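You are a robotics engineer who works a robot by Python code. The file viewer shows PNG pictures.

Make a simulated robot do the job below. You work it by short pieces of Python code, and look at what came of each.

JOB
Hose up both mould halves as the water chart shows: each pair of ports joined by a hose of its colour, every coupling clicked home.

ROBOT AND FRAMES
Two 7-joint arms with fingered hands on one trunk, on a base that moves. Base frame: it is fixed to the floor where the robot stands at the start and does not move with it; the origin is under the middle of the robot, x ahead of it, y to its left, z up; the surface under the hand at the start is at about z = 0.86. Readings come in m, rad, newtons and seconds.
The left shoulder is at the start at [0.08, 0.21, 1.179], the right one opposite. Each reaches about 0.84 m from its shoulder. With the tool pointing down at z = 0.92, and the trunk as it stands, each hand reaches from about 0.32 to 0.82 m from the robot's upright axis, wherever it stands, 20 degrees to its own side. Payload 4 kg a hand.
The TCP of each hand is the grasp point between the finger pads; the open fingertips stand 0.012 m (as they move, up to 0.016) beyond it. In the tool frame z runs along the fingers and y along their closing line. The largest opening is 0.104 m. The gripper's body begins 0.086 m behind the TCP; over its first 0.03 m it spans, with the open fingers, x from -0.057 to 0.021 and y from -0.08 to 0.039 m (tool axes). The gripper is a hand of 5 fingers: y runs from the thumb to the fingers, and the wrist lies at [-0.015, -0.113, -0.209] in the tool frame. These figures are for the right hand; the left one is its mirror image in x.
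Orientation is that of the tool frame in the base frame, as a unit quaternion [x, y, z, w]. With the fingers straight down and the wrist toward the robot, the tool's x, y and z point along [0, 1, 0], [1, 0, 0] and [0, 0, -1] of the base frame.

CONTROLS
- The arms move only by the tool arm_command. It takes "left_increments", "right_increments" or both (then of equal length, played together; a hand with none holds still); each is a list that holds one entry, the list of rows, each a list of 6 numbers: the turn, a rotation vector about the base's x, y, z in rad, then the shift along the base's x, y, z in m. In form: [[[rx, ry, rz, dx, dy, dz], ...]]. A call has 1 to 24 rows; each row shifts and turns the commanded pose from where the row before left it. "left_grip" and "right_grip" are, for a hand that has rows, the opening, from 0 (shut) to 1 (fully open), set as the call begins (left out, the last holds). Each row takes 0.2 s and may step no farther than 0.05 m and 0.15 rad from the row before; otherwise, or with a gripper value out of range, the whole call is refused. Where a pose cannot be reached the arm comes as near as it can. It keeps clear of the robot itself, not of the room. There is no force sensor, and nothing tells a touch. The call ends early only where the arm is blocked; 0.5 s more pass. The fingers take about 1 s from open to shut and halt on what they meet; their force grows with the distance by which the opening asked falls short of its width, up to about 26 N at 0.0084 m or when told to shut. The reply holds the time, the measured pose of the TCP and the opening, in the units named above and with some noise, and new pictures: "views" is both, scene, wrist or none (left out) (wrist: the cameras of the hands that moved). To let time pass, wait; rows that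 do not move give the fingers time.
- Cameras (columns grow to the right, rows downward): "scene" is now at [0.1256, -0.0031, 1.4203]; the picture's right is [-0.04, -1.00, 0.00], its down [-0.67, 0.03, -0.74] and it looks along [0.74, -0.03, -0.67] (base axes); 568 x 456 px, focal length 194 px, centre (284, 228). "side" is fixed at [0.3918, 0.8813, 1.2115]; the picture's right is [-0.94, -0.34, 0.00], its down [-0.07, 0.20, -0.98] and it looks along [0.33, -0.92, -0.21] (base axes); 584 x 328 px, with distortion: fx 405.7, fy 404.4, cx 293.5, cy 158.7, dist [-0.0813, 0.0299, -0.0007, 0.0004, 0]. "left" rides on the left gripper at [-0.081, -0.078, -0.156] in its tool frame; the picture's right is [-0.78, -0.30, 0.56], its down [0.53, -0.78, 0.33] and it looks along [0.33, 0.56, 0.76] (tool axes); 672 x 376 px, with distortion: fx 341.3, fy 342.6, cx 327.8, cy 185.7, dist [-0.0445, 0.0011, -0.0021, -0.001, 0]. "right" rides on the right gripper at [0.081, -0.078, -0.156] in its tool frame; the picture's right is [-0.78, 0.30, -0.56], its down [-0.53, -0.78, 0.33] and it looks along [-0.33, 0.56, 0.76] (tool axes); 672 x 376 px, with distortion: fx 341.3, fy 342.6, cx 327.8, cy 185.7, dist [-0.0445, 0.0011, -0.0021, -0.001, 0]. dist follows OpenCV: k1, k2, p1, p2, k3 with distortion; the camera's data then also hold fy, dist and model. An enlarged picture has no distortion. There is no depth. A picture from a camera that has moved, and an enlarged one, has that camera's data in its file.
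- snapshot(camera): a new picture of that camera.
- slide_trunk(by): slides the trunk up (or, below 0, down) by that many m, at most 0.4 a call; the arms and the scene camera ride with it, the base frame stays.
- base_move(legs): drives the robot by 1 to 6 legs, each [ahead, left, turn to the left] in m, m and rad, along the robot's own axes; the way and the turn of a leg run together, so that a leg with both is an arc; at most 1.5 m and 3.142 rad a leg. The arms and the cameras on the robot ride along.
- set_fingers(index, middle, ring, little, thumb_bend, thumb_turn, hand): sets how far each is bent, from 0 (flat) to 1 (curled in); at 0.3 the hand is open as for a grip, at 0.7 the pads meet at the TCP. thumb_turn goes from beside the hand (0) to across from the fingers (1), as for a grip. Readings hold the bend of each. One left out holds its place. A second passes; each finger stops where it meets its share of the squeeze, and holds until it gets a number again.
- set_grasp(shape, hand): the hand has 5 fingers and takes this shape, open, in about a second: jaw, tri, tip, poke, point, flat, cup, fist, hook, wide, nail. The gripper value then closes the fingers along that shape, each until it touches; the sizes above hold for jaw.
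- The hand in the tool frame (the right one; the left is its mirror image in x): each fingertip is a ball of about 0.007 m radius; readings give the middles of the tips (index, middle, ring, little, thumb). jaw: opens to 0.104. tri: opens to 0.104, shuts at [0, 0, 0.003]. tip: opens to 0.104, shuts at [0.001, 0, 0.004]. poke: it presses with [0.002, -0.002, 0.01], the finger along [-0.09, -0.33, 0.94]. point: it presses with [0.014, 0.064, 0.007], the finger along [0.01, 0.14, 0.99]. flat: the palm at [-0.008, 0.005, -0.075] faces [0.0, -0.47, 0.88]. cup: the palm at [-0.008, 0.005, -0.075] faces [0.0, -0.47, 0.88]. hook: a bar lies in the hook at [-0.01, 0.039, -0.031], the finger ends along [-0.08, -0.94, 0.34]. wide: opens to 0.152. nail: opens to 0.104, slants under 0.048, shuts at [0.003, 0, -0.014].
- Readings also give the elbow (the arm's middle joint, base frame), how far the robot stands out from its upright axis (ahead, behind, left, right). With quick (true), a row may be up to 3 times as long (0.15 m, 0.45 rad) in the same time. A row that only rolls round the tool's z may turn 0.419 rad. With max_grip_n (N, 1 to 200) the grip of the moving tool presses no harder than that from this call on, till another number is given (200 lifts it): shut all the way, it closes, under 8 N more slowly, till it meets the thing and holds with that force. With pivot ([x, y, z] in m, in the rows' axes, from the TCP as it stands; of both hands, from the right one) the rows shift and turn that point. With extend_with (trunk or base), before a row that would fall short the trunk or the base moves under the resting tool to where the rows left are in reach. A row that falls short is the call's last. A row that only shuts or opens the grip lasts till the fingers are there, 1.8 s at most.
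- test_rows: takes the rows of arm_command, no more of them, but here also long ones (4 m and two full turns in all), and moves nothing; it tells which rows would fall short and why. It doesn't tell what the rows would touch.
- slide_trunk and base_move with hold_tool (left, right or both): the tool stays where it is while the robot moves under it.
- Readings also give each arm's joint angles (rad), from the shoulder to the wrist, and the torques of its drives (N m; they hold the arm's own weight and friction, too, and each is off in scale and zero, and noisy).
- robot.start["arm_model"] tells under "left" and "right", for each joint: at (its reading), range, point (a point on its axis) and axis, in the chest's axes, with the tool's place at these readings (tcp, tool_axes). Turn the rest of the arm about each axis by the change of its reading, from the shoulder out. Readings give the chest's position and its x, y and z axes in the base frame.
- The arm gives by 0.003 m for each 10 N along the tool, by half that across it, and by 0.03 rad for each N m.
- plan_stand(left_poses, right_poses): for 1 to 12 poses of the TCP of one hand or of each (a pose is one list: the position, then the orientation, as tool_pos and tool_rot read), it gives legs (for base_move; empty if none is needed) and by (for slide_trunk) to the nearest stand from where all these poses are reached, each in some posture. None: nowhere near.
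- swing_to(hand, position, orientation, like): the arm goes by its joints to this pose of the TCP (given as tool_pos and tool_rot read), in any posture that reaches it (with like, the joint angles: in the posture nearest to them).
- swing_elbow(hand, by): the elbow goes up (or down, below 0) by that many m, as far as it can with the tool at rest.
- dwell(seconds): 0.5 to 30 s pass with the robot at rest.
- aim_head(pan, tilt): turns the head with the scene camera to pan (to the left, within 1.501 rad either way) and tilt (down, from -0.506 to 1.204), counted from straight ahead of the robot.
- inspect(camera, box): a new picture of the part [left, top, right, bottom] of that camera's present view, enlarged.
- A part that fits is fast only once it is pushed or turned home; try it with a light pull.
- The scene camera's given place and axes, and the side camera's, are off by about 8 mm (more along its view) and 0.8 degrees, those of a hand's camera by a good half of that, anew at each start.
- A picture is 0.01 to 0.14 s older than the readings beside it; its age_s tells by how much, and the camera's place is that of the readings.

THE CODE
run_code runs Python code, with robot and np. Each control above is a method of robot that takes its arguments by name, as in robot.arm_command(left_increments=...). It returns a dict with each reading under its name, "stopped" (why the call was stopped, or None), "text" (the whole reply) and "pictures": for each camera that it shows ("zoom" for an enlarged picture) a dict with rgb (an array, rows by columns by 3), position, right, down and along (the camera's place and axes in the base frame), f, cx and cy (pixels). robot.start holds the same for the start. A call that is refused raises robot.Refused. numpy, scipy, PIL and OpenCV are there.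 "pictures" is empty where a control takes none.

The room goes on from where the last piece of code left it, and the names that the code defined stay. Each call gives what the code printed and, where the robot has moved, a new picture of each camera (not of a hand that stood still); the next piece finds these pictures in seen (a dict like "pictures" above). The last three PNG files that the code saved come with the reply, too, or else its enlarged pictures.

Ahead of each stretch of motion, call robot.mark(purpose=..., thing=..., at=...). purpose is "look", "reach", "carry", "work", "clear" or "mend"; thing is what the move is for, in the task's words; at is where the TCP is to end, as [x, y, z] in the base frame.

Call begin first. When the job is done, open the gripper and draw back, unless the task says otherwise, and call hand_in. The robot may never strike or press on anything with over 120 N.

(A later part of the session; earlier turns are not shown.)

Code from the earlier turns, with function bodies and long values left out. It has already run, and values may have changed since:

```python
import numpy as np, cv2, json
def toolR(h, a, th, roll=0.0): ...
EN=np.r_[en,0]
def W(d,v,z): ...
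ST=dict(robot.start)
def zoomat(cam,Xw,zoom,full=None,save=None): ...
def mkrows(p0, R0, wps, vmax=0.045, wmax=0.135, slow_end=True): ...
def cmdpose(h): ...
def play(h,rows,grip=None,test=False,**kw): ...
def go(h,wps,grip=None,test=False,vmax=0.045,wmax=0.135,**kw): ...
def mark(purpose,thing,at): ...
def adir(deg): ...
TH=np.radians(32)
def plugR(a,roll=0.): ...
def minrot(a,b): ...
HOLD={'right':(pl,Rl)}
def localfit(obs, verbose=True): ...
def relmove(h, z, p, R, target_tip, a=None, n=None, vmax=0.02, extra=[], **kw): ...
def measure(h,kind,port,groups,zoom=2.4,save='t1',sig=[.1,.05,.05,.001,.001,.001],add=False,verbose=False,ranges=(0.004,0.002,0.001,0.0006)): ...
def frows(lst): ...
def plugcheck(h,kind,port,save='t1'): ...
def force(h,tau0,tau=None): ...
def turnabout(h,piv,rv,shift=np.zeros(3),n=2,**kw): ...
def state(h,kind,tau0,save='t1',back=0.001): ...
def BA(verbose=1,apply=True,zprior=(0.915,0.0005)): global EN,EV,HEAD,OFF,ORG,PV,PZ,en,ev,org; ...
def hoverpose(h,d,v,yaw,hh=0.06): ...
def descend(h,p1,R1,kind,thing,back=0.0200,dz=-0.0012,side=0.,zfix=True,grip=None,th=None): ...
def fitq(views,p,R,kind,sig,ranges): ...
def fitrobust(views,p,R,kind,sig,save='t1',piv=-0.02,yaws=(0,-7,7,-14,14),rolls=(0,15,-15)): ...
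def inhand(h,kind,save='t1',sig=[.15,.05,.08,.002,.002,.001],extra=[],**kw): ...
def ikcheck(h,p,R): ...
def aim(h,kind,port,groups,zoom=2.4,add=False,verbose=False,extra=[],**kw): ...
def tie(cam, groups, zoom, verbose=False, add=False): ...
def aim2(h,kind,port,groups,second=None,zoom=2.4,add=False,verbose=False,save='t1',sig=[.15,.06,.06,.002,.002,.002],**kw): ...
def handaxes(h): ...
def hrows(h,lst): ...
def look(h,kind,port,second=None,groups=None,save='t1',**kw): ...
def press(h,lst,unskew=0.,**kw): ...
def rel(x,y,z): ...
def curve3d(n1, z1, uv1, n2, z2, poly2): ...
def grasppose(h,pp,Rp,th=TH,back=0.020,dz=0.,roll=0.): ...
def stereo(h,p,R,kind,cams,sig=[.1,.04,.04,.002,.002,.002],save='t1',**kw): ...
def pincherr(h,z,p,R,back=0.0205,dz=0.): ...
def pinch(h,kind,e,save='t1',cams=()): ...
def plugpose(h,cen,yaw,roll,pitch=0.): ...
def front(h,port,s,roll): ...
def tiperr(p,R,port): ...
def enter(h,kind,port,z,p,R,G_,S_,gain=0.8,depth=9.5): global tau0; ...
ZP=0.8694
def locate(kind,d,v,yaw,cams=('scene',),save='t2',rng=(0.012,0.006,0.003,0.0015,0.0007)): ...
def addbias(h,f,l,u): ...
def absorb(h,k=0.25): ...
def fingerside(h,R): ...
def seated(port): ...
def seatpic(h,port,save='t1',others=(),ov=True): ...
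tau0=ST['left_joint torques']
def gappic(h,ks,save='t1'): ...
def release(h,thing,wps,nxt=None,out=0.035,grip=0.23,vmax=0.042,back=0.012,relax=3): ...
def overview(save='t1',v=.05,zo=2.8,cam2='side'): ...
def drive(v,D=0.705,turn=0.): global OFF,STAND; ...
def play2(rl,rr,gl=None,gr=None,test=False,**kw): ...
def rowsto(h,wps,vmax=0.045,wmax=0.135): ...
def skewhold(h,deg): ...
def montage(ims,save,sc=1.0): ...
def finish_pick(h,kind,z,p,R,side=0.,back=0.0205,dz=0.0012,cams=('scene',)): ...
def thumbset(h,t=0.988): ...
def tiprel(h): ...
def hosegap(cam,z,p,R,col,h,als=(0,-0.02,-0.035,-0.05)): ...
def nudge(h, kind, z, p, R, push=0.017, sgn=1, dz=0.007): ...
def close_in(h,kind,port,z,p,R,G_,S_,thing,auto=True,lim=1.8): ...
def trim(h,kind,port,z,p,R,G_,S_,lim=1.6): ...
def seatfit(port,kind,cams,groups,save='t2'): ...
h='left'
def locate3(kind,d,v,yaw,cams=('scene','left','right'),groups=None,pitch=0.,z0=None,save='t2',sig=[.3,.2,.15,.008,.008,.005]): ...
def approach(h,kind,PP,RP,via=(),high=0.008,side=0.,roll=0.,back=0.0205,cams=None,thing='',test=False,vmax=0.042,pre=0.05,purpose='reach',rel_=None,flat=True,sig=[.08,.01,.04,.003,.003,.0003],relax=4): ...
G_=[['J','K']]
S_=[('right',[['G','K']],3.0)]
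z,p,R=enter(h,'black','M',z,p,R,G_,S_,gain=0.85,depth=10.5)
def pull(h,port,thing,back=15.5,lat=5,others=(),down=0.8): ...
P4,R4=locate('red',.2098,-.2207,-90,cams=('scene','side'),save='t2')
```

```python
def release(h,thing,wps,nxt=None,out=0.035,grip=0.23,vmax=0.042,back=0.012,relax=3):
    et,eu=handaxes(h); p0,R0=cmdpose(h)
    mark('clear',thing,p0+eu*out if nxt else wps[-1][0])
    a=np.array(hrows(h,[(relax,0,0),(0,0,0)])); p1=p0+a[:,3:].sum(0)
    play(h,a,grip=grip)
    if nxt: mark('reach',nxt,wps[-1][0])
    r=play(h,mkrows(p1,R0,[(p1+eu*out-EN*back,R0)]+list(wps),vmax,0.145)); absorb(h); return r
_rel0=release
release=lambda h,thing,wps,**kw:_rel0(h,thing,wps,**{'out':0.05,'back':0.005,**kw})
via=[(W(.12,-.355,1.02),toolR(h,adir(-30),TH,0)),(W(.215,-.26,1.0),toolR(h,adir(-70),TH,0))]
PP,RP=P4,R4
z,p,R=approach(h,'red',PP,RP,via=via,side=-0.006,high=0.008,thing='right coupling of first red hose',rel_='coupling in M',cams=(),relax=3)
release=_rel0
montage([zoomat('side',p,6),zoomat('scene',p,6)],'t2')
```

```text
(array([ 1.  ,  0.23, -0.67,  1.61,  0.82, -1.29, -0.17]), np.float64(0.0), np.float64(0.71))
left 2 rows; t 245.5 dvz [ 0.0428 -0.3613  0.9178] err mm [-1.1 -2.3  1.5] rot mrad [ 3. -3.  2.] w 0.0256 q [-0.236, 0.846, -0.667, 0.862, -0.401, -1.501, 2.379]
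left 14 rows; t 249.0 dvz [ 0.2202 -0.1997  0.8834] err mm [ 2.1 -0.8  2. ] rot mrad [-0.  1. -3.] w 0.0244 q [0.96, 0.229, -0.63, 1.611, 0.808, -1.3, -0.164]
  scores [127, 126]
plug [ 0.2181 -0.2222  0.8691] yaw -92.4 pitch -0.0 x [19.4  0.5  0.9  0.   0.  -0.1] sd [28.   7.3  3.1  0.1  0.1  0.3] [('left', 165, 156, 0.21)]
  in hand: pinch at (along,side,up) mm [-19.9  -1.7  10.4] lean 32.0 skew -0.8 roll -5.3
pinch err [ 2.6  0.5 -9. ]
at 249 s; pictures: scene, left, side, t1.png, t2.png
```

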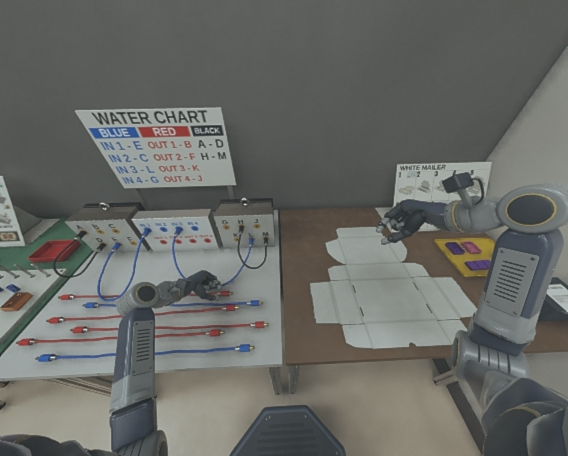

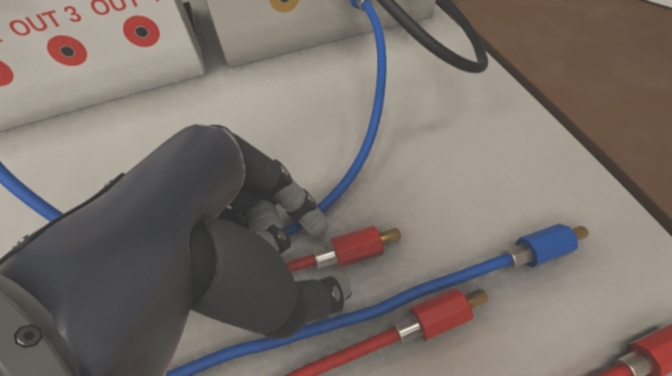

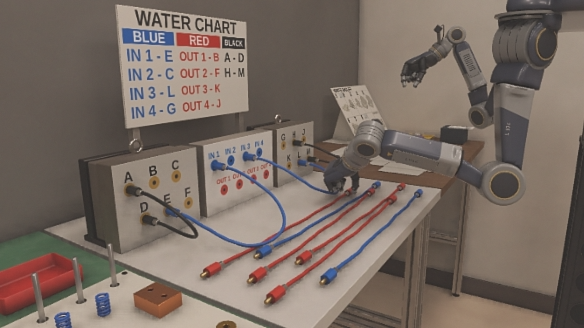

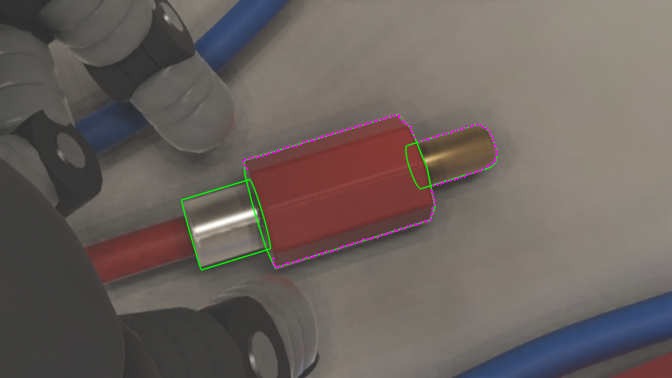

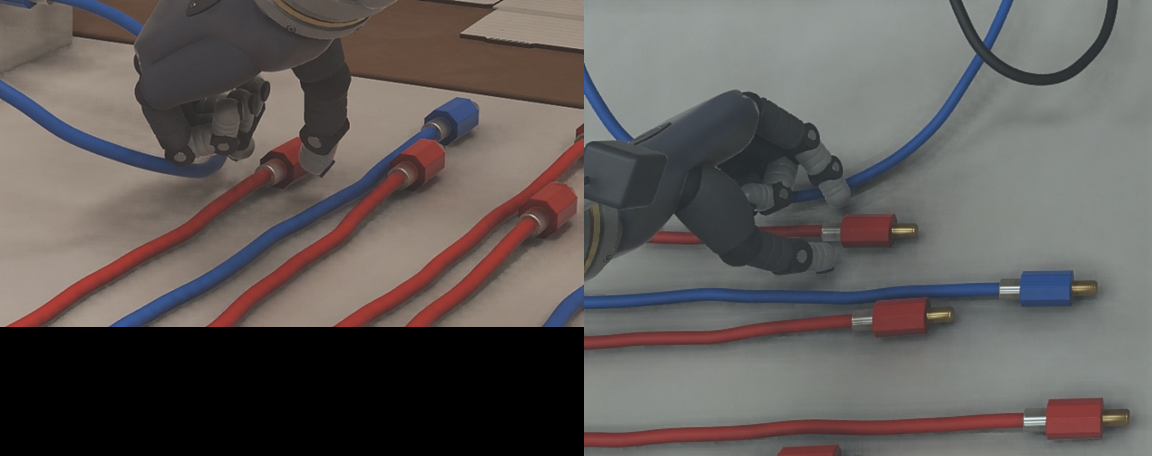

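```python
z,p,R=finish_pick(h,'red',z,p,R,dz=0.0010,cams=())
thumbset(h,0.99)
z,p,R=inhand(h,'red',save='t2',yaws=(0,-7,7,14)); tiprel(h)
w=[plugpose(h,W(.222,-.222,.90),-88,0,0),plugpose(h,W(.20,-.225,.955),-62,15,0),plugpose(h,W(.13,-.228,.95),-25,35,0),plugpose(h,W(.08,-.236,.925),-5,40,0),front(h,'K',0.020,40)]
for q in w+[front(h,'K',-0.022,40)]: print(ikcheck(h,*q))
go(h,w,test=True,vmax=0.03,wmax=0.135)
```

```text
left 2 rows; t 249.8 dvz [ 0.2183 -0.1997  0.8726] err mm [ 0.9 -1.1 -0.1] rot mrad [-0.  1. -2.] w 0.0244 q [0.956, 0.225, -0.628, 1.581, 0.812, -1.278, -0.187]
left 1 rows; t 251.3 dvz [ 0.2183 -0.1994  0.8731] err mm [ 0.8 -0.8  0.4] rot mrad [-0. -1.  1.] w 0.0009 q [0.956, 0.225, -0.628, 1.583, 0.812, -1.278, -0.185]
  tips [-0.0014, 0.0098, 0.0051] [-0.0006, -0.0112, 0.0039] bend [0.65, 0.96, 0.98, 0.99, 0.69, 1.0] tq [1.49 8.79 0.8  7.76 0.93 0.67 0.01] [0.65, 9.3, 0.46, 8.06, 0.79, 0.32, 0.0]
  scores [125, 125, 79, 121]
plug [ 0.2203 -0.2225  0.8709] yaw -95.1 pitch 0.5 x [ 1.6 -0.7 -0.2 -0.  -0.   0. ] sd [31.   9.8  3.4  0.2  0.2  0.6] [('left', 160, 153, 0.23)]
  in hand: pinch at (along,side,up) mm [-21.5   0.1   0.8] lean 31.5 skew -3.5 roll -7.8
  thumb set: tips [-0.002, 0.0088, 0.0047] [-0.0026, -0.0113, 0.0042] w 0.0055
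  scores [115, 113, 70, 112]
plug [ 0.2178 -0.2238  0.8707] yaw -86.1 pitch 0.8 x [ 1.1  2.3  0.6  0.   0.  -0. ] sd [35.5 11.3  3.8  0.2  0.2  0.7] [('left', 156, 141, 0.22)]
  in hand: pinch at (along,side,up) mm [-22.5   1.    0.9] lean 31.2 skew 5.5 roll -6.9
  index, thumb centre in coupling axes (along, finger side, up): [[-19.8, 10.0, 0.9], [-21.5, -10.0, 1.6]]
(array([ 0.95,  0.28, -0.63,  1.63,  0.82, -1.36, -0.14]), np.float64(0.0), np.float64(0.65))
(array([ 0.84,  0.41, -0.67,  1.79,  0.57, -1.52,  0.65]), np.float64(0.0), np.float64(0.48))
(array([ 0.61,  0.54, -0.6 ,  1.61,  0.43, -1.56,  1.48]), np.float64(0.0), np.float64(0.45))
(array([ 0.42,  0.55, -0.53,  1.46,  0.27, -1.44,  1.9 ]), np.float64(0.0), np.float64(0.56))
(array([ 0.31,  0.61, -0.48,  1.32,  0.21, -1.38,  2.01]), np.float64(0.0), np.float64(0.63))
(array([ 0.24,  0.74, -0.44,  1.1 ,  0.24, -1.3 ,  2.  ]), np.float64(0.0), np.float64(0.71))
16 every row is in reach
left fingertips at the last pose, as now bent (base frame): [[0.756, -0.251, 0.91], [0.722, -0.22, 0.95], [0.704, -0.219, 0.95], [0.692, -0.216, 0.949], [0.753, -0.265, 0.924]]
at 252 s; pictures: scene, left, side, t1.png, t2.png
```

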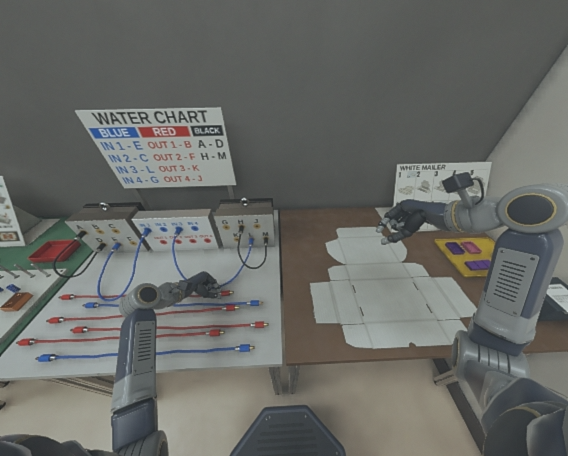

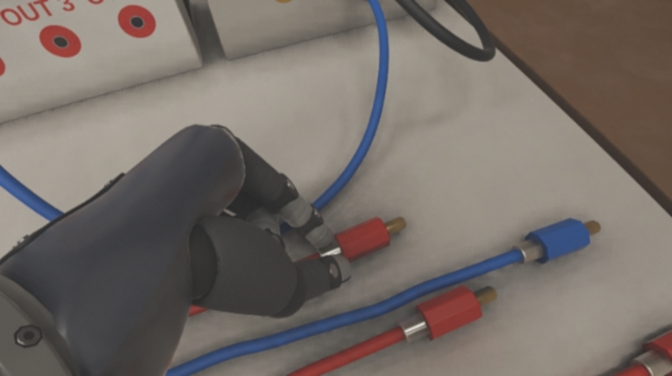

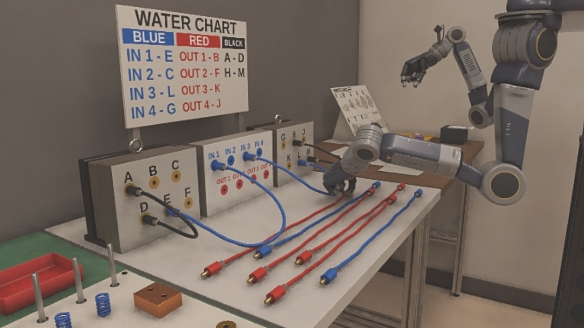

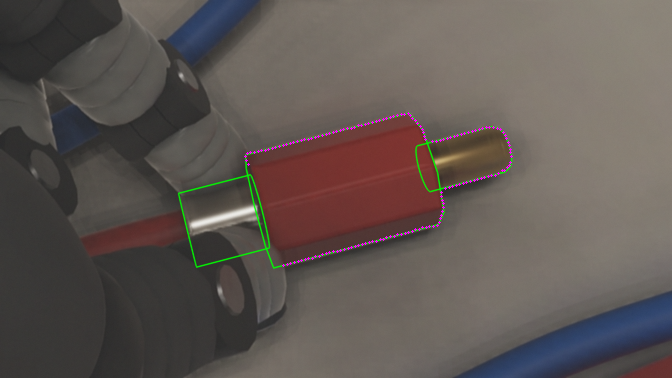

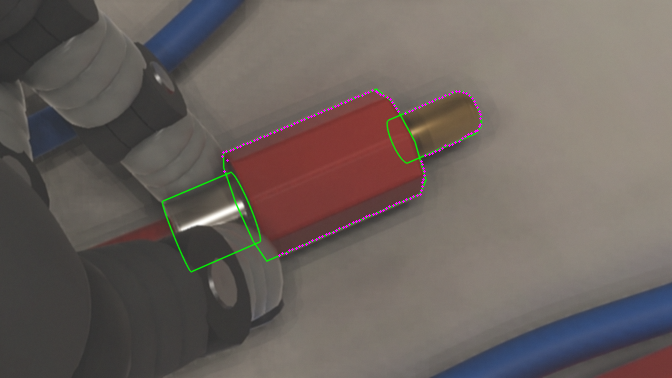

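```python
w=[plugpose(h,W(.224,-.235,.895),-88,0,0),plugpose(h,W(.215,-.265,.945),-72,10,0)]
HOLD[h]=skewhold(h,-8)
w+=[plugpose(h,W(.175,-.24,.955),-38,30,0),plugpose(h,W(.115,-.228,.94),-12,40,0),plugpose(h,W(.075,-.238,.922),-2,40,0),front(h,'K',0.020,40)]
for q in w: print(ikcheck(h,*q))
mark('carry','right coupling of first red hose to K',w[-1][0])
go(h,w,vmax=0.028,wmax=0.135); absorb(h)
print(ST[h+'_fingertips'][0],ST[h+'_fingertips'][4])
G_=[['K','G']]; S_=[('right',[['G','J','K']],3.0)]
z,p,R=aim2(h,'red','K',G_,S_,yaws=(0,-6,6,-12,12)); tiprel(h)
montage([zoomat('side',W(.1,-.2,.92),4),zoomat('scene',p,6)],'t2')
```

```text
(array([ 0.93,  0.25, -0.64,  1.65,  0.8 , -1.34, -0.13]), np.float64(0.0), np.float64(0.67))
(array([ 0.82,  0.33, -0.7 ,  1.83,  0.57, -1.46,  0.49]), np.float64(0.0), np.float64(0.55))
(array([ 0.65,  0.48, -0.66,  1.76,  0.37, -1.68,  1.4 ]), np.float64(0.0), np.float64(0.33))
(array([ 0.48,  0.56, -0.55,  1.56,  0.3 , -1.63,  1.88]), np.float64(0.0), np.float64(0.38))
(array([ 0.32,  0.61, -0.49,  1.4 ,  0.19, -1.55,  2.1 ]), np.float64(0.0), np.float64(0.46))
(array([ 0.25,  0.67, -0.45,  1.26,  0.18, -1.49,  2.14]), np.float64(0.0), np.float64(0.52))
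left 17 rows; t 256.1 dvz [ 0.0731 -0.241   0.9181] err mm [-0.2 -2.1  0.5] rot mrad [4. 1. 6.] w 0.0053 q [0.29, 0.679, -0.522, 1.286, 0.204, -1.499, 2.176]
[-0.002, 0.0088, 0.0047] [-0.0019, -0.0106, 0.0036]
  tie left ['K', 'G'] shift [0.4 0.9 0.3] rot [ 1.2  0.2 -0.2] res 0.2
  tie right ['G', 'J', 'K'] shift [-1.3 -0.7 -0.9] rot [-0.3  0.   0.1] res 0.3
  scores [108, 117, 115, 121]
plug [ 0.0484 -0.2467  0.9114] yaw -6.4 pitch -8.5 x [ 1.   0.2  0.1 -0.  -0.   0. ] sd [12.3  3.2  2.6  0.   0.   0. ] [('left', 147, 142, 0.24), ('right', 140, 140, 0.14)]
  in hand: pinch at (along,side,up) mm [-22.5   0.1   1.9] lean 41.9 skew -2.1 roll 2.8
  TIP - PORT (fwd,left,up) mm [-21.02  -7.7   -8.03]
  index, thumb centre in coupling axes (along, finger side, up): [[-21.0, 9.6, 2.2], [-21.1, -9.8, 2.9]]
at 256 s; pictures: scene, left, side, t1.png, t2.png
```

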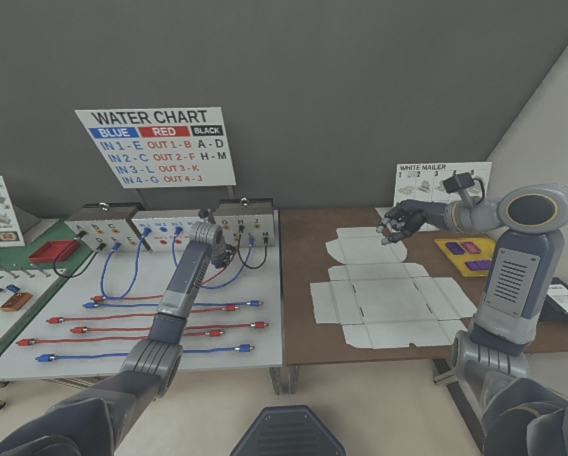

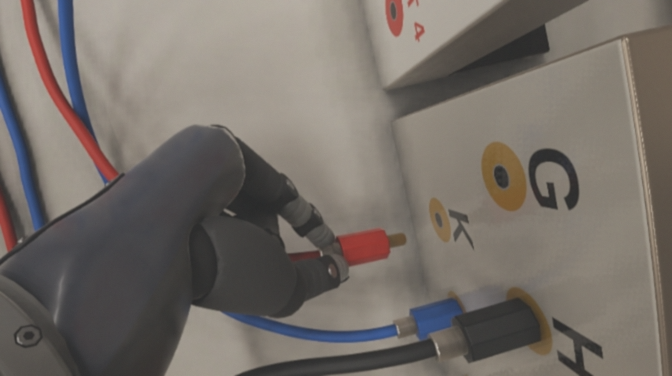

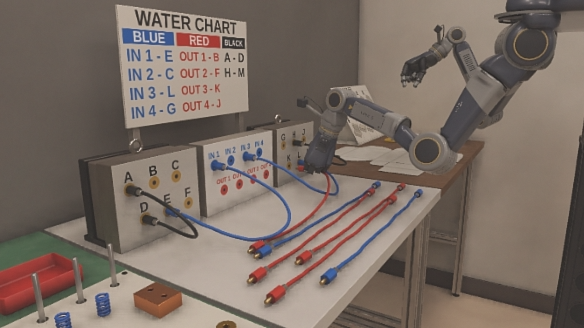

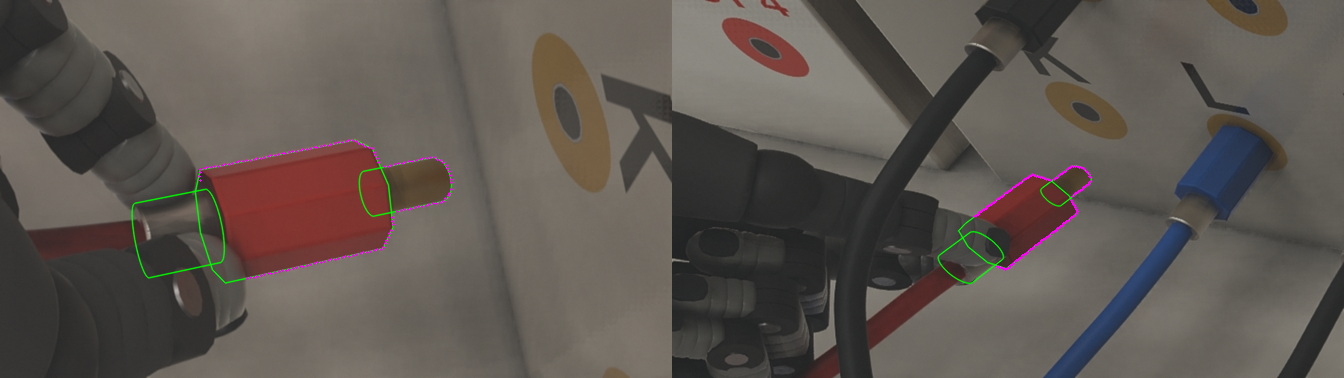

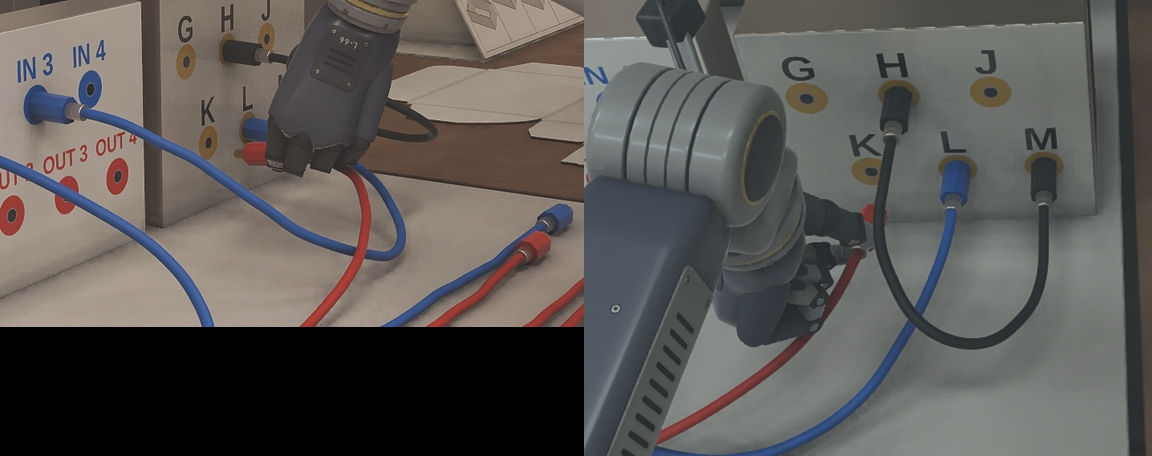

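```python
z,p,R=close_in(h,'red','K',z,p,R,[['G','K']],[('right',[['G','J','O4']],2.6)],'right coupling of first red hose')
```

```text
left 2 rows; t 256.9 dvz [ 0.0556 -0.2392  0.919 ] err mm [ 1.4 -1.6  1. ] rot mrad [ 5. -0. -3.] w 0.0053 q [0.272, 0.613, -0.527, 1.316, 0.079, -1.347, 2.314]
  tie left ['G', 'K'] shift [-0.2  1.7 -0.1] rot [ 0.2  0.1 -0.1] res 0.1
  tie right ['G', 'J', 'O4'] shift [-1.1 -0.6 -1.1] rot [0.2 0.1 0.4] res 0.1
  scores [113, 113, 113, 98]
plug [ 0.0298 -0.2431  0.9151] yaw -1.2 pitch -0.3 x [ 0.6  0.3  0.3 -0.  -0.  -0. ] sd [12.6  3.6  2.7  0.1  0.   0. ] [('left', 147, 136, 0.22), ('right', 126, 125, 0.1)]
  in hand: pinch at (along,side,up) mm [-22.5   0.2   2. ] lean 42.7 skew -2.5 roll 0.6
  TIP - PORT (fwd,left,up) mm [-1.89 -1.57 -0.29]
  index, thumb centre in coupling axes (along, finger side, up): [[-21.2, 9.6, 2.3], [-21.1, -9.8, 3.0]]
left 4 rows; t 258.5 dvz [ 0.0463 -0.2361  0.9169] err mm [-1.6  0.2 -1.3] rot mrad [ 6.  2. -1.] w 0.0053 q [0.262, 0.642, -0.518, 1.264, 0.089, -1.328, 2.309]
  F fwd,thumbward,handward 4.2 0.1 -0.6 idx [-0.0016, 0.01, 0.0053] thumb [0.0005, -0.0108, 0.0035]
  tie left ['G', 'K'] shift [-1.1  1.   0.7] rot [-0.5  0.6 -0.2] res 0.2
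  tie right ['G', 'J', 'O4'] shift [-1.   0.5 -1.3] rot [-0.9  0.4 -0. ] res 0.3
  scores [99, 99, 98, 63]
plug [ 0.022  -0.2408  0.914 ] yaw -3.0 pitch 2.2 x [ 0.  0. -0. -0. -0.  0.] sd [12.8  4.4  3.5  0.1  0.   0. ] [('left', 134, 117, 0.19), ('right', 116, 107, 0.14)]
  in hand: pinch at (along,side,up) mm [-21.5  -0.3   2.6] lean 41.9 skew -5.6 roll 0.5
  TIP - PORT (fwd,left,up) mm [ 5.78 -0.18 -0.25]
  rear is off (thumbward,handward) deg -3.7 0.3
at 258 s; pictures: scene, left, side, t1.png
```

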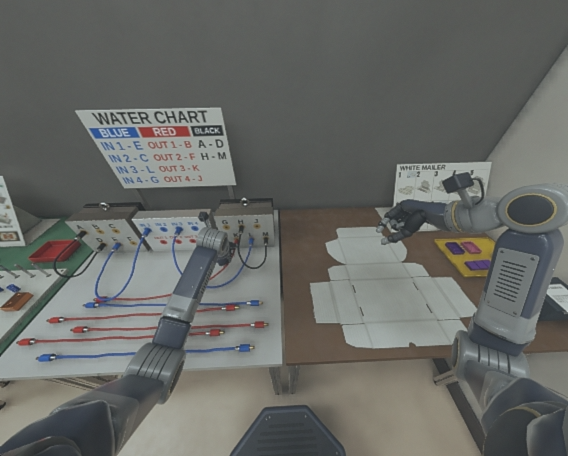

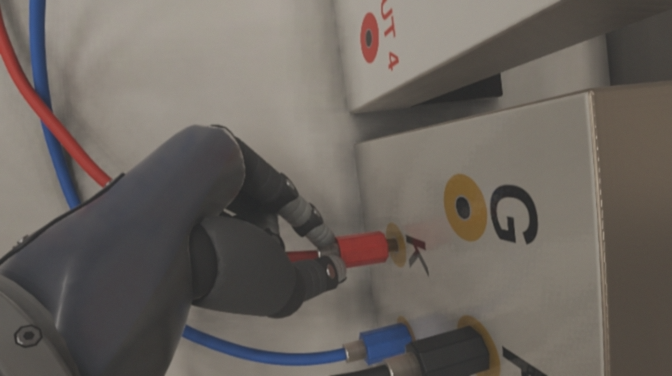

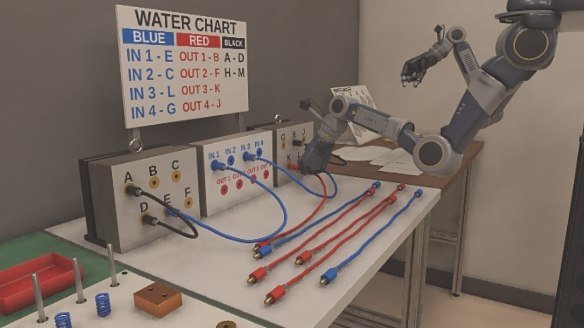

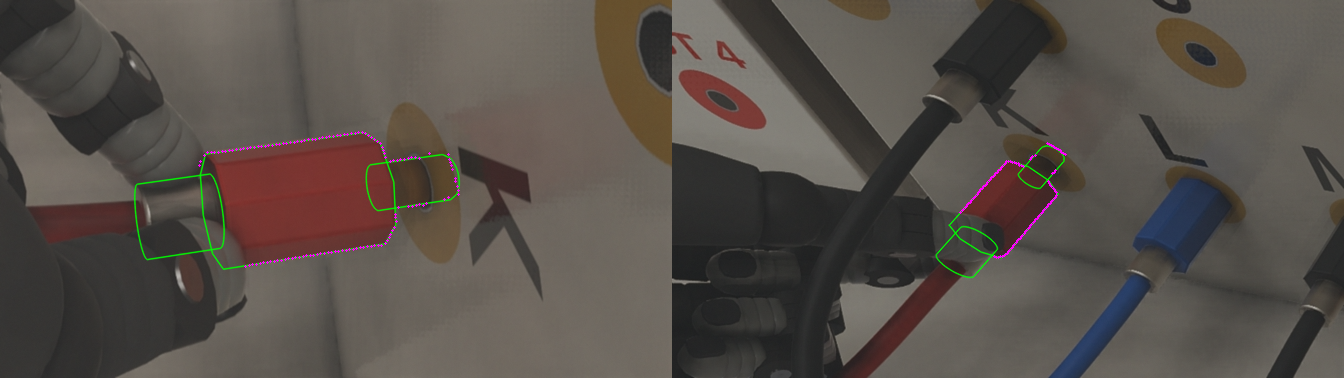

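```python
G_=[['G']]; S_=[('right',[['G','J','O4']],2.6)]
def seat(h,kind,port,z,p,R,G_,S_,others=()):
    et,eu=handaxes(h); ot,ou=-np.degrees(R[:,0]@et),-np.degrees(R[:,0]@eu); e=tiperr(p,R,port)
    if e[0]<6.8 or abs(ot)>1.8 or abs(ou)>1.8:
        f=np.clip(9.3-e[0],2,6); ct,cu=-0.62*ot,-0.62*ou
        press(h,[(f*.2,ct*.7,cu*.7),(f*.45,ct*.3+.5,cu*.3),(f*.35,0.5,0)])
        z,p,R=look(h,kind,port,S_,G_); tiprel(h)
        et,eu=handaxes(h); ot,ou=-np.degrees(R[:,0]@et),-np.degrees(R[:,0]@eu); e=tiperr(p,R,port)
        if e[0]<6.5 or abs(ot)>2.2 or abs(ou)>2: print('  NOT PRESSED'); return z,p,R
    F_=force(h,tau0)[0][0]; tot=np.clip((14-e[0])+(23-F_)*0.47,8,16); lat=np.clip(5.3-0.15*(F_-5),3.5,5.5)
    w=np.array([3.3,3.3,3,2.8,2.2])/14.6; l=np.array([1.0,1.4,1.3,.9,.4])/5
    rows=np.c_[w*tot,l*lat,np.zeros(5)]; rows[0,1]-=0.5*ot; rows[0,2]-=0.5*ou
    print('  press',rows.sum(0).round(1)); press(h,rows.tolist())
    seatpic(h,port,others=others,save='t2'); return z,p,R
z,p,R=seat(h,'red','K',z,p,R,G_,S_,others=('right','side'))
```

```text
left 3 rows; t 259.3 dvz [ 0.0453 -0.238   0.9196] err mm [-4.2  0.9 -0.6] rot mrad [10.  3. -0.] w 0.0052 q [0.253, 0.654, -0.517, 1.25, 0.091, -1.33, 2.313]
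  F fwd,thumbward,handward 6.6 1.0 -0.6 idx [-0.0016, 0.01, 0.0053] thumb [0.0003, -0.0106, 0.0037]
  tie left ['G'] shift [-0.6  0.6 -0.5] rot [0. 0. 0.] res 0.0
  tie right ['G', 'J', 'O4'] shift [-1.1  0.5 -1.2] rot [-0.8  0.3 -0. ] res 0.3
  scores [93, 93, 93, 63]
plug [ 0.0198 -0.2418  0.9151] yaw -1.1 pitch 0.2 x [-2.2 -0.1 -0.1 -0.   0.  -0. ] sd [13.2  4.9  3.9  0.1  0.   0. ] [('left', 115, 107, 0.17), ('right', 102, 97, 0.11)]
  in hand: pinch at (along,side,up) mm [-20.9  -0.4   2.5] lean 42.1 skew -3.0 roll 0.3
  TIP - PORT (fwd,left,up) mm [ 8.1  -0.3  -0.11]
  rear is off (thumbward,handward) deg -1.0 0.6
  index, thumb centre in coupling axes (along, finger side, up): [[-19.6, 10.2, 2.1], [-21.0, -10.5, 2.0]]
  press [13.6  5.5 -0.3]
left 5 rows; t 260.7 dvz [ 0.0354 -0.2401  0.9212] err mm [-7.9  3.2 -2.3] rot mrad [10. 15.  1.] w 0.0052 q [0.229, 0.696, -0.508, 1.19, 0.101, -1.328, 2.318]
  F fwd,thumbward,handward 17.0 5.1 2.6 idx [-0.002, 0.011, 0.0049] thumb [-0.0003, -0.0089, 0.003]
at 261 s; pictures: scene, left, side, t1.png, t2.png
```

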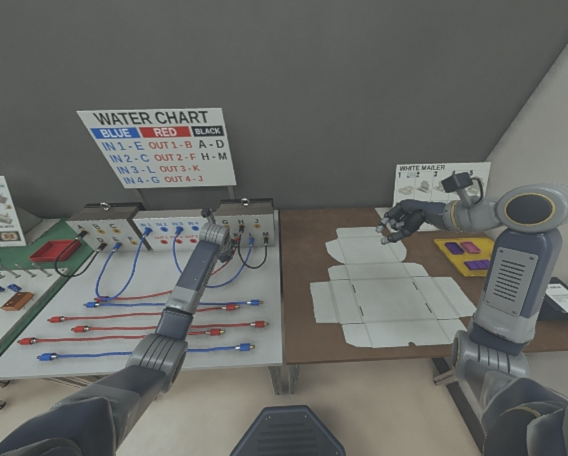

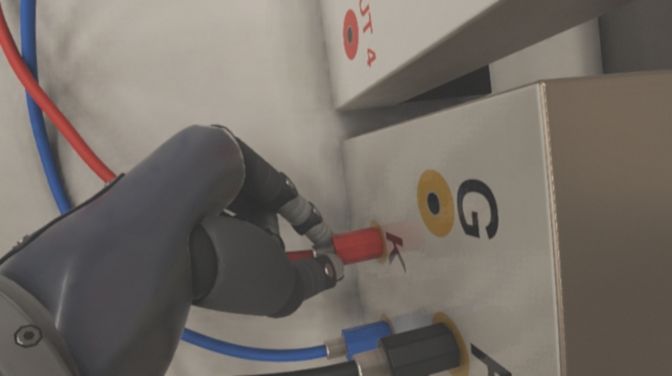

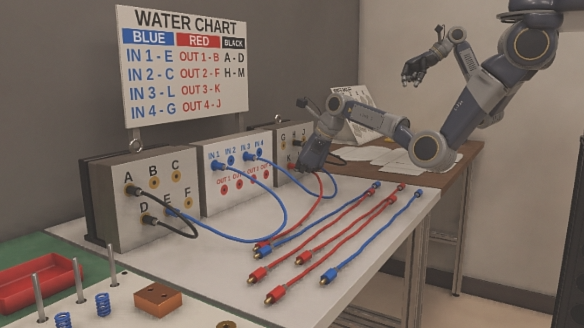

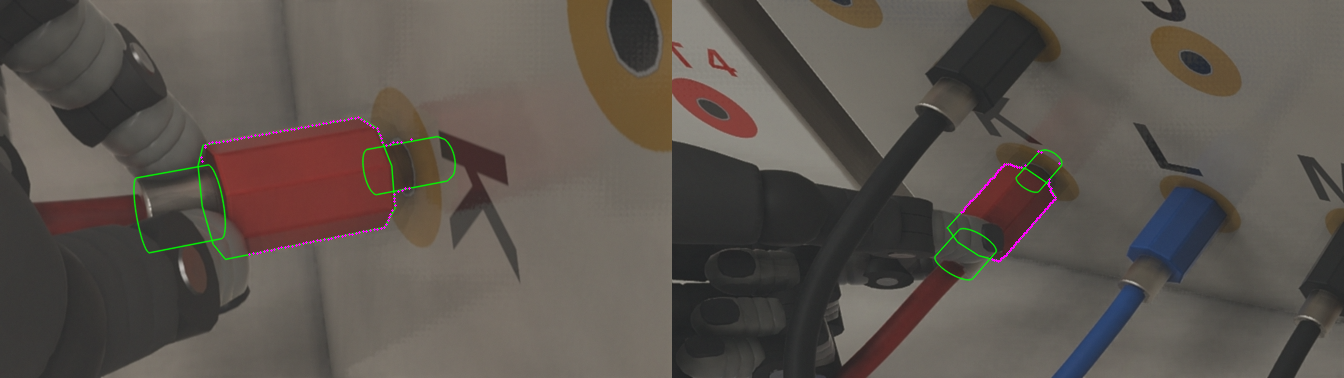

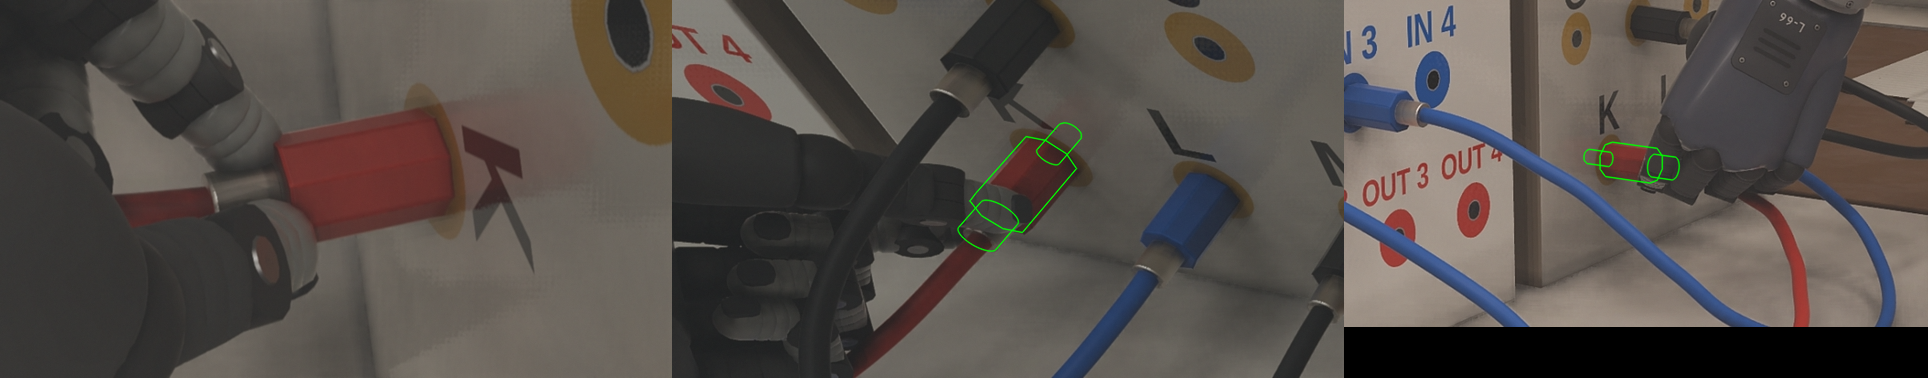

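```python
pull(h,'K','coupling in K',back=15,lat=5.8,others=('right','side'),down=1.2)
PP,RP=locate('red',.330,-.350,-90,cams=('scene','right'),save='t2')
montage([zoomat('side',W(.2,.17,.88),4),zoomat('scene',W(.22,.12,.88),5)],'t3')
```

```text
left 3 rows; t 261.8 dvz [ 0.0404 -0.2391  0.9191] err mm [2.2 0.5 0.2] rot mrad [ 6. -2. -2.] w 0.0051 q [0.244, 0.656, -0.508, 1.248, 0.086, -1.325, 2.316]
  F fwd,thumbward,handward -4.0 2.0 -0.5 idx [-0.0008, 0.0101, 0.0047] thumb [-0.0021, -0.0104, 0.004]
plug [ 0.3299 -0.3509  0.8704] yaw -91.0 pitch 0.1 x [ 22.8  -2.3 -16.7   0.9   0.1   1. ] sd [11.5  4.5  2.6  0.2  0.   0.2] [('scene', 70, 56, 0.9), ('right', 162, 158, 0.26)]
at 262 s; pictures: scene, left, side, t1.png, t2.png, t3.png
```

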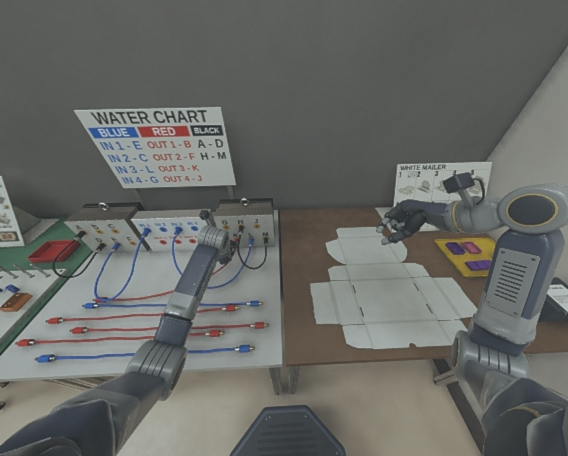

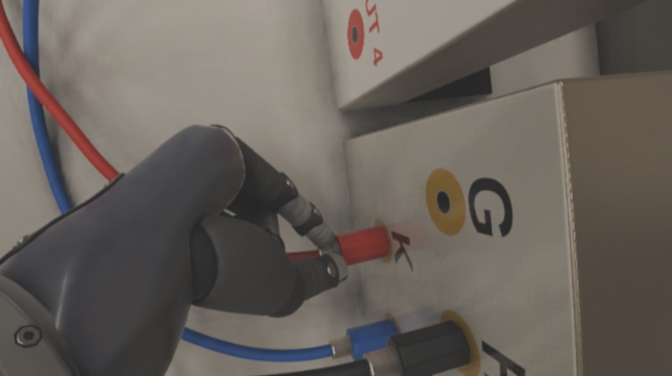

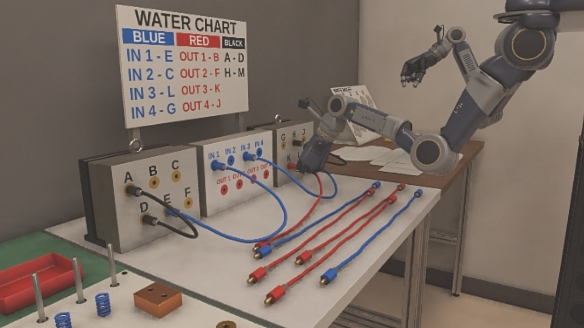

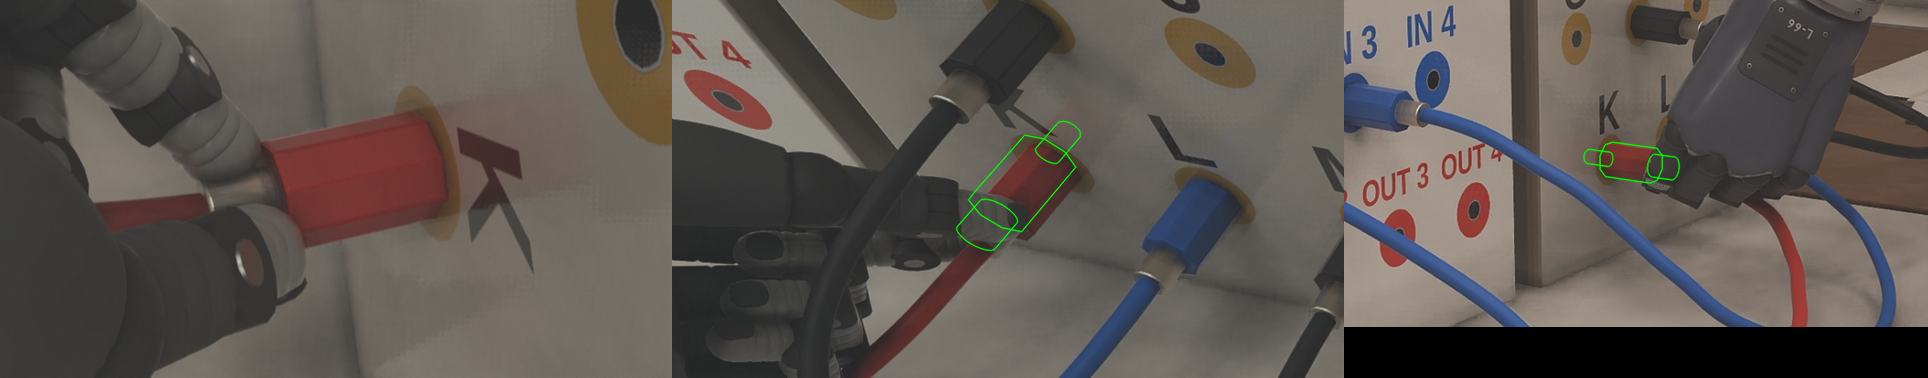

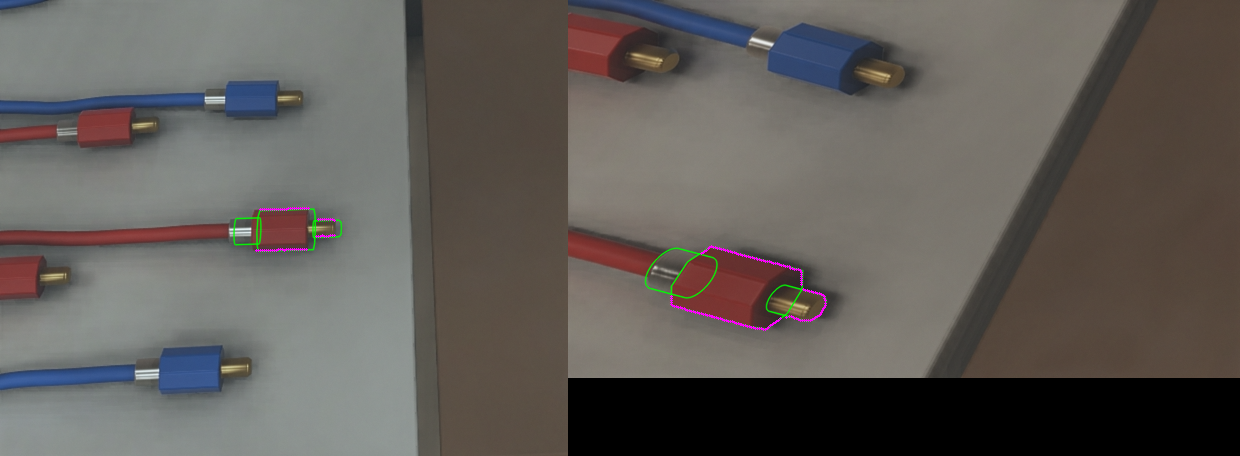

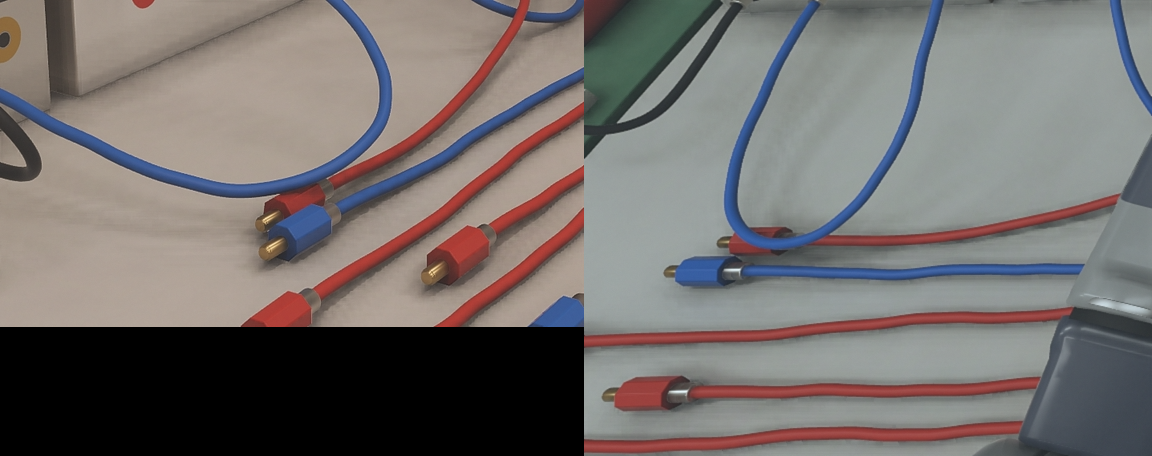

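```python
PP=W(.33,-.349,ZP); RP=plugR(adir(-90))
via=[(W(.125,-.205,1.01),toolR(h,adir(-22),TH,np.radians(22))),(W(.27,-.28,0.99),toolR(h,adir(-65),TH,0))]
z,p,R=approach(h,'red',PP,RP,via=via,high=0.008,thing='right coupling of second red hose',rel_='coupling in K',cams=(),relax=3)
```

```text
(array([ 0.6 , -0.35, -0.42,  2.04,  0.49, -1.17, -0.12]), np.float64(0.0), np.float64(0.53))
left 2 rows; t 262.7 dvz [ 0.0399 -0.2405  0.9186] err mm [-0.3 -0.8 -0.3] rot mrad [ 6.  1. -1.] w 0.0271 q [0.241, 0.661, -0.508, 1.236, 0.087, -1.321, 2.316]
left 16 rows; t 266.6 dvz [ 0.3304 -0.3282  0.8818] err mm [-0.9 -2.1  0.3] rot mrad [ 0. -4.  3.] w 0.0233 q [0.843, -0.407, -0.592, 2.044, 0.459, -1.208, -0.211]
  scores [130, 128]
plug [ 0.3301 -0.348   0.8695] yaw -91.2 pitch 0.2 x [-0.9 -1.3 -0.8 -0.  -0.   0. ] sd [52.6  7.   3.6  0.1  0.1  0.2] [('left', 167, 144, 0.19)]
  in hand: pinch at (along,side,up) mm [-17.1  -1.3  10.1] lean 31.8 skew -1.3 roll 0.3
pinch err [ 1.4  3.4 -8.9]
at 267 s; pictures: scene, left, side, t1.png
```

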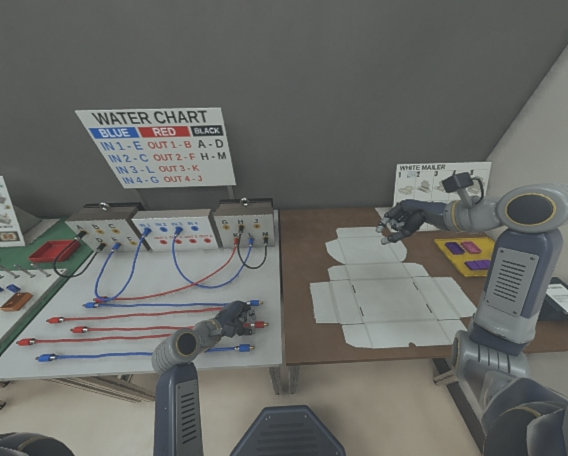

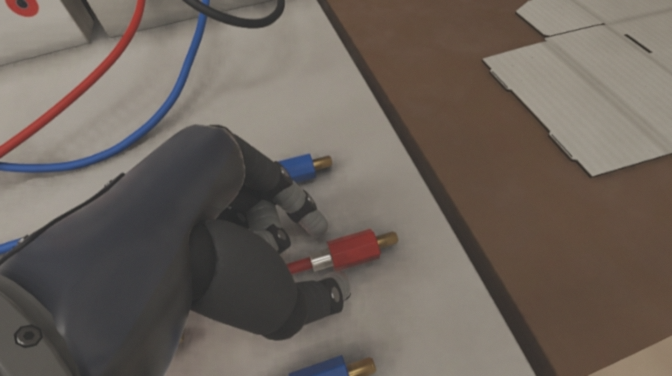

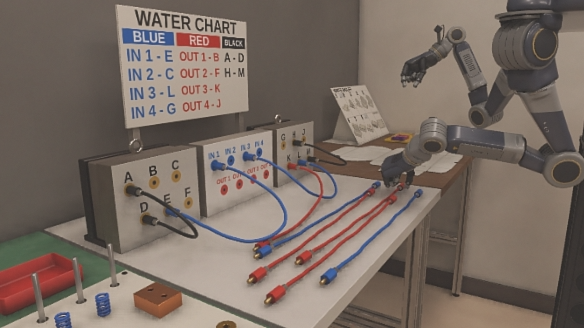

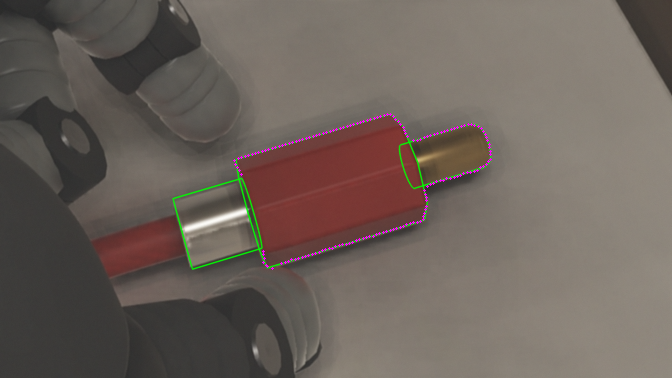

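```python
z,p,R=finish_pick(h,'red',z,p,R,dz=0.0008,cams=())
thumbset(h,0.988)
z,p,R=inhand(h,'red',save='t2',yaws=(0,-7,7,14)); tiprel(h)
w=[plugpose(h,W(.328,-.36,.92),-88,0,5),plugpose(h,W(.30,-.39,1.02),-78,0,18)]
HOLD[h]=skewhold(h,-5)
w+=[plugpose(h,W(.215,-.385,1.065),-50,0,14),plugpose(h,W(.125,-.35,1.03),-17,0,6),plugpose(h,W(.078,-.335,.995),-3,0,2),front(h,'J',0.020,0)]
for q in w+[front(h,'J',-0.022,0)]: print(ikcheck(h,*q))
go(h,w,test=True,vmax=0.032,wmax=0.135)
```

```text
left 2 rows; t 267.3 dvz [ 0.3291 -0.3253  0.8723] err mm [-0.7 -2.   0. ] rot mrad [-1. -1.  4.] w 0.0233 q [0.845, -0.405, -0.572, 2.016, 0.478, -1.192, -0.239]
left 1 rows; t 268.8 dvz [ 0.3292 -0.3256  0.8723] err mm [-0.8 -2.3  0. ] rot mrad [ 0. -3.  4.] w 0.0044 q [0.843, -0.407, -0.574, 2.016, 0.476, -1.19, -0.239]
  tips [-0.0023, 0.0065, 0.0041] [-0.0001, -0.014, 0.0032] bend [0.68, 0.97, 0.99, 0.99, 0.66, 1.0] tq [ 0.79  1.31 -1.15  8.26  0.81  0.42  0.01] [0.75, 1.73, -1.51, 8.49, 0.99, 0.43, 0.05]
  scores [126, 127, 128, 125]
plug [ 0.3325 -0.3483  0.8704] yaw -93.9 pitch 0.1 x [-35.   -0.6  -0.7   0.    0.1  -0.1] sd [58.2  8.4  3.9  0.1  0.2  0.4] [('left', 161, 148, 0.14)]
  in hand: pinch at (along,side,up) mm [-21.4   2.2   0.6] lean 31.8 skew -4.1 roll -1.2
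  thumb set: tips [-0.0023, 0.0065, 0.0041] [-0.0025, -0.0138, 0.0031] w 0.0062
  scores [127, 125, 125, 128]
plug [ 0.3307 -0.3499  0.8706] yaw -87.1 pitch -0.4 x [26.7 -1.5 -0.2  0.   0.1 -0.2] sd [45.3  9.8  4.9  0.1  0.2  0.4] [('left', 155, 148, 0.16)]
  in hand: pinch at (along,side,up) mm [-22.5   3.    0.4] lean 32.3 skew 2.8 roll 3.1
  index, thumb centre in coupling axes (along, finger side, up): [[-20.4, 9.9, 0.8], [-21.8, -10.4, 1.8]]
(array([ 0.81, -0.31, -0.58,  2.09,  0.56, -1.31, -0.09]), np.float64(0.0), np.float64(0.48))
(array([ 0.88, -0.24, -0.8 ,  2.24,  0.52, -1.28,  0.36]), np.float64(0.0), np.float64(0.33))
(array([ 1.53, -0.62, -1.76,  2.17, -0.54, -1.2 ,  0.84]), np.float64(0.0), np.float64(0.34))
(array([ 1.78, -0.98, -1.86,  1.64, -1.43, -1.08,  1.51]), np.float64(0.0), np.float64(0.09))
(array([ 1.87, -1.15, -1.75,  1.25, -1.84, -1.09,  1.89]), np.float64(0.0914), np.float64(0.0))
(array([ 1.87, -1.15, -1.76,  1.08, -1.9 , -1.14,  1.97]), np.float64(0.1881), np.float64(0.0))
(array([ 1.87, -1.15, -1.78,  0.96, -1.93, -1.13,  2.  ]), np.float64(0.2829), np.float64(0.0))
18 every row is in reach
left fingertips at the last pose, as now bent (base frame): [[0.737, -0.336, 0.986], [0.695, -0.338, 1.032], [0.677, -0.339, 1.029], [0.665, -0.337, 1.027], [0.733, -0.356, 0.988]]
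at 270 s; pictures: scene, left, side, t1.png, t2.png
```

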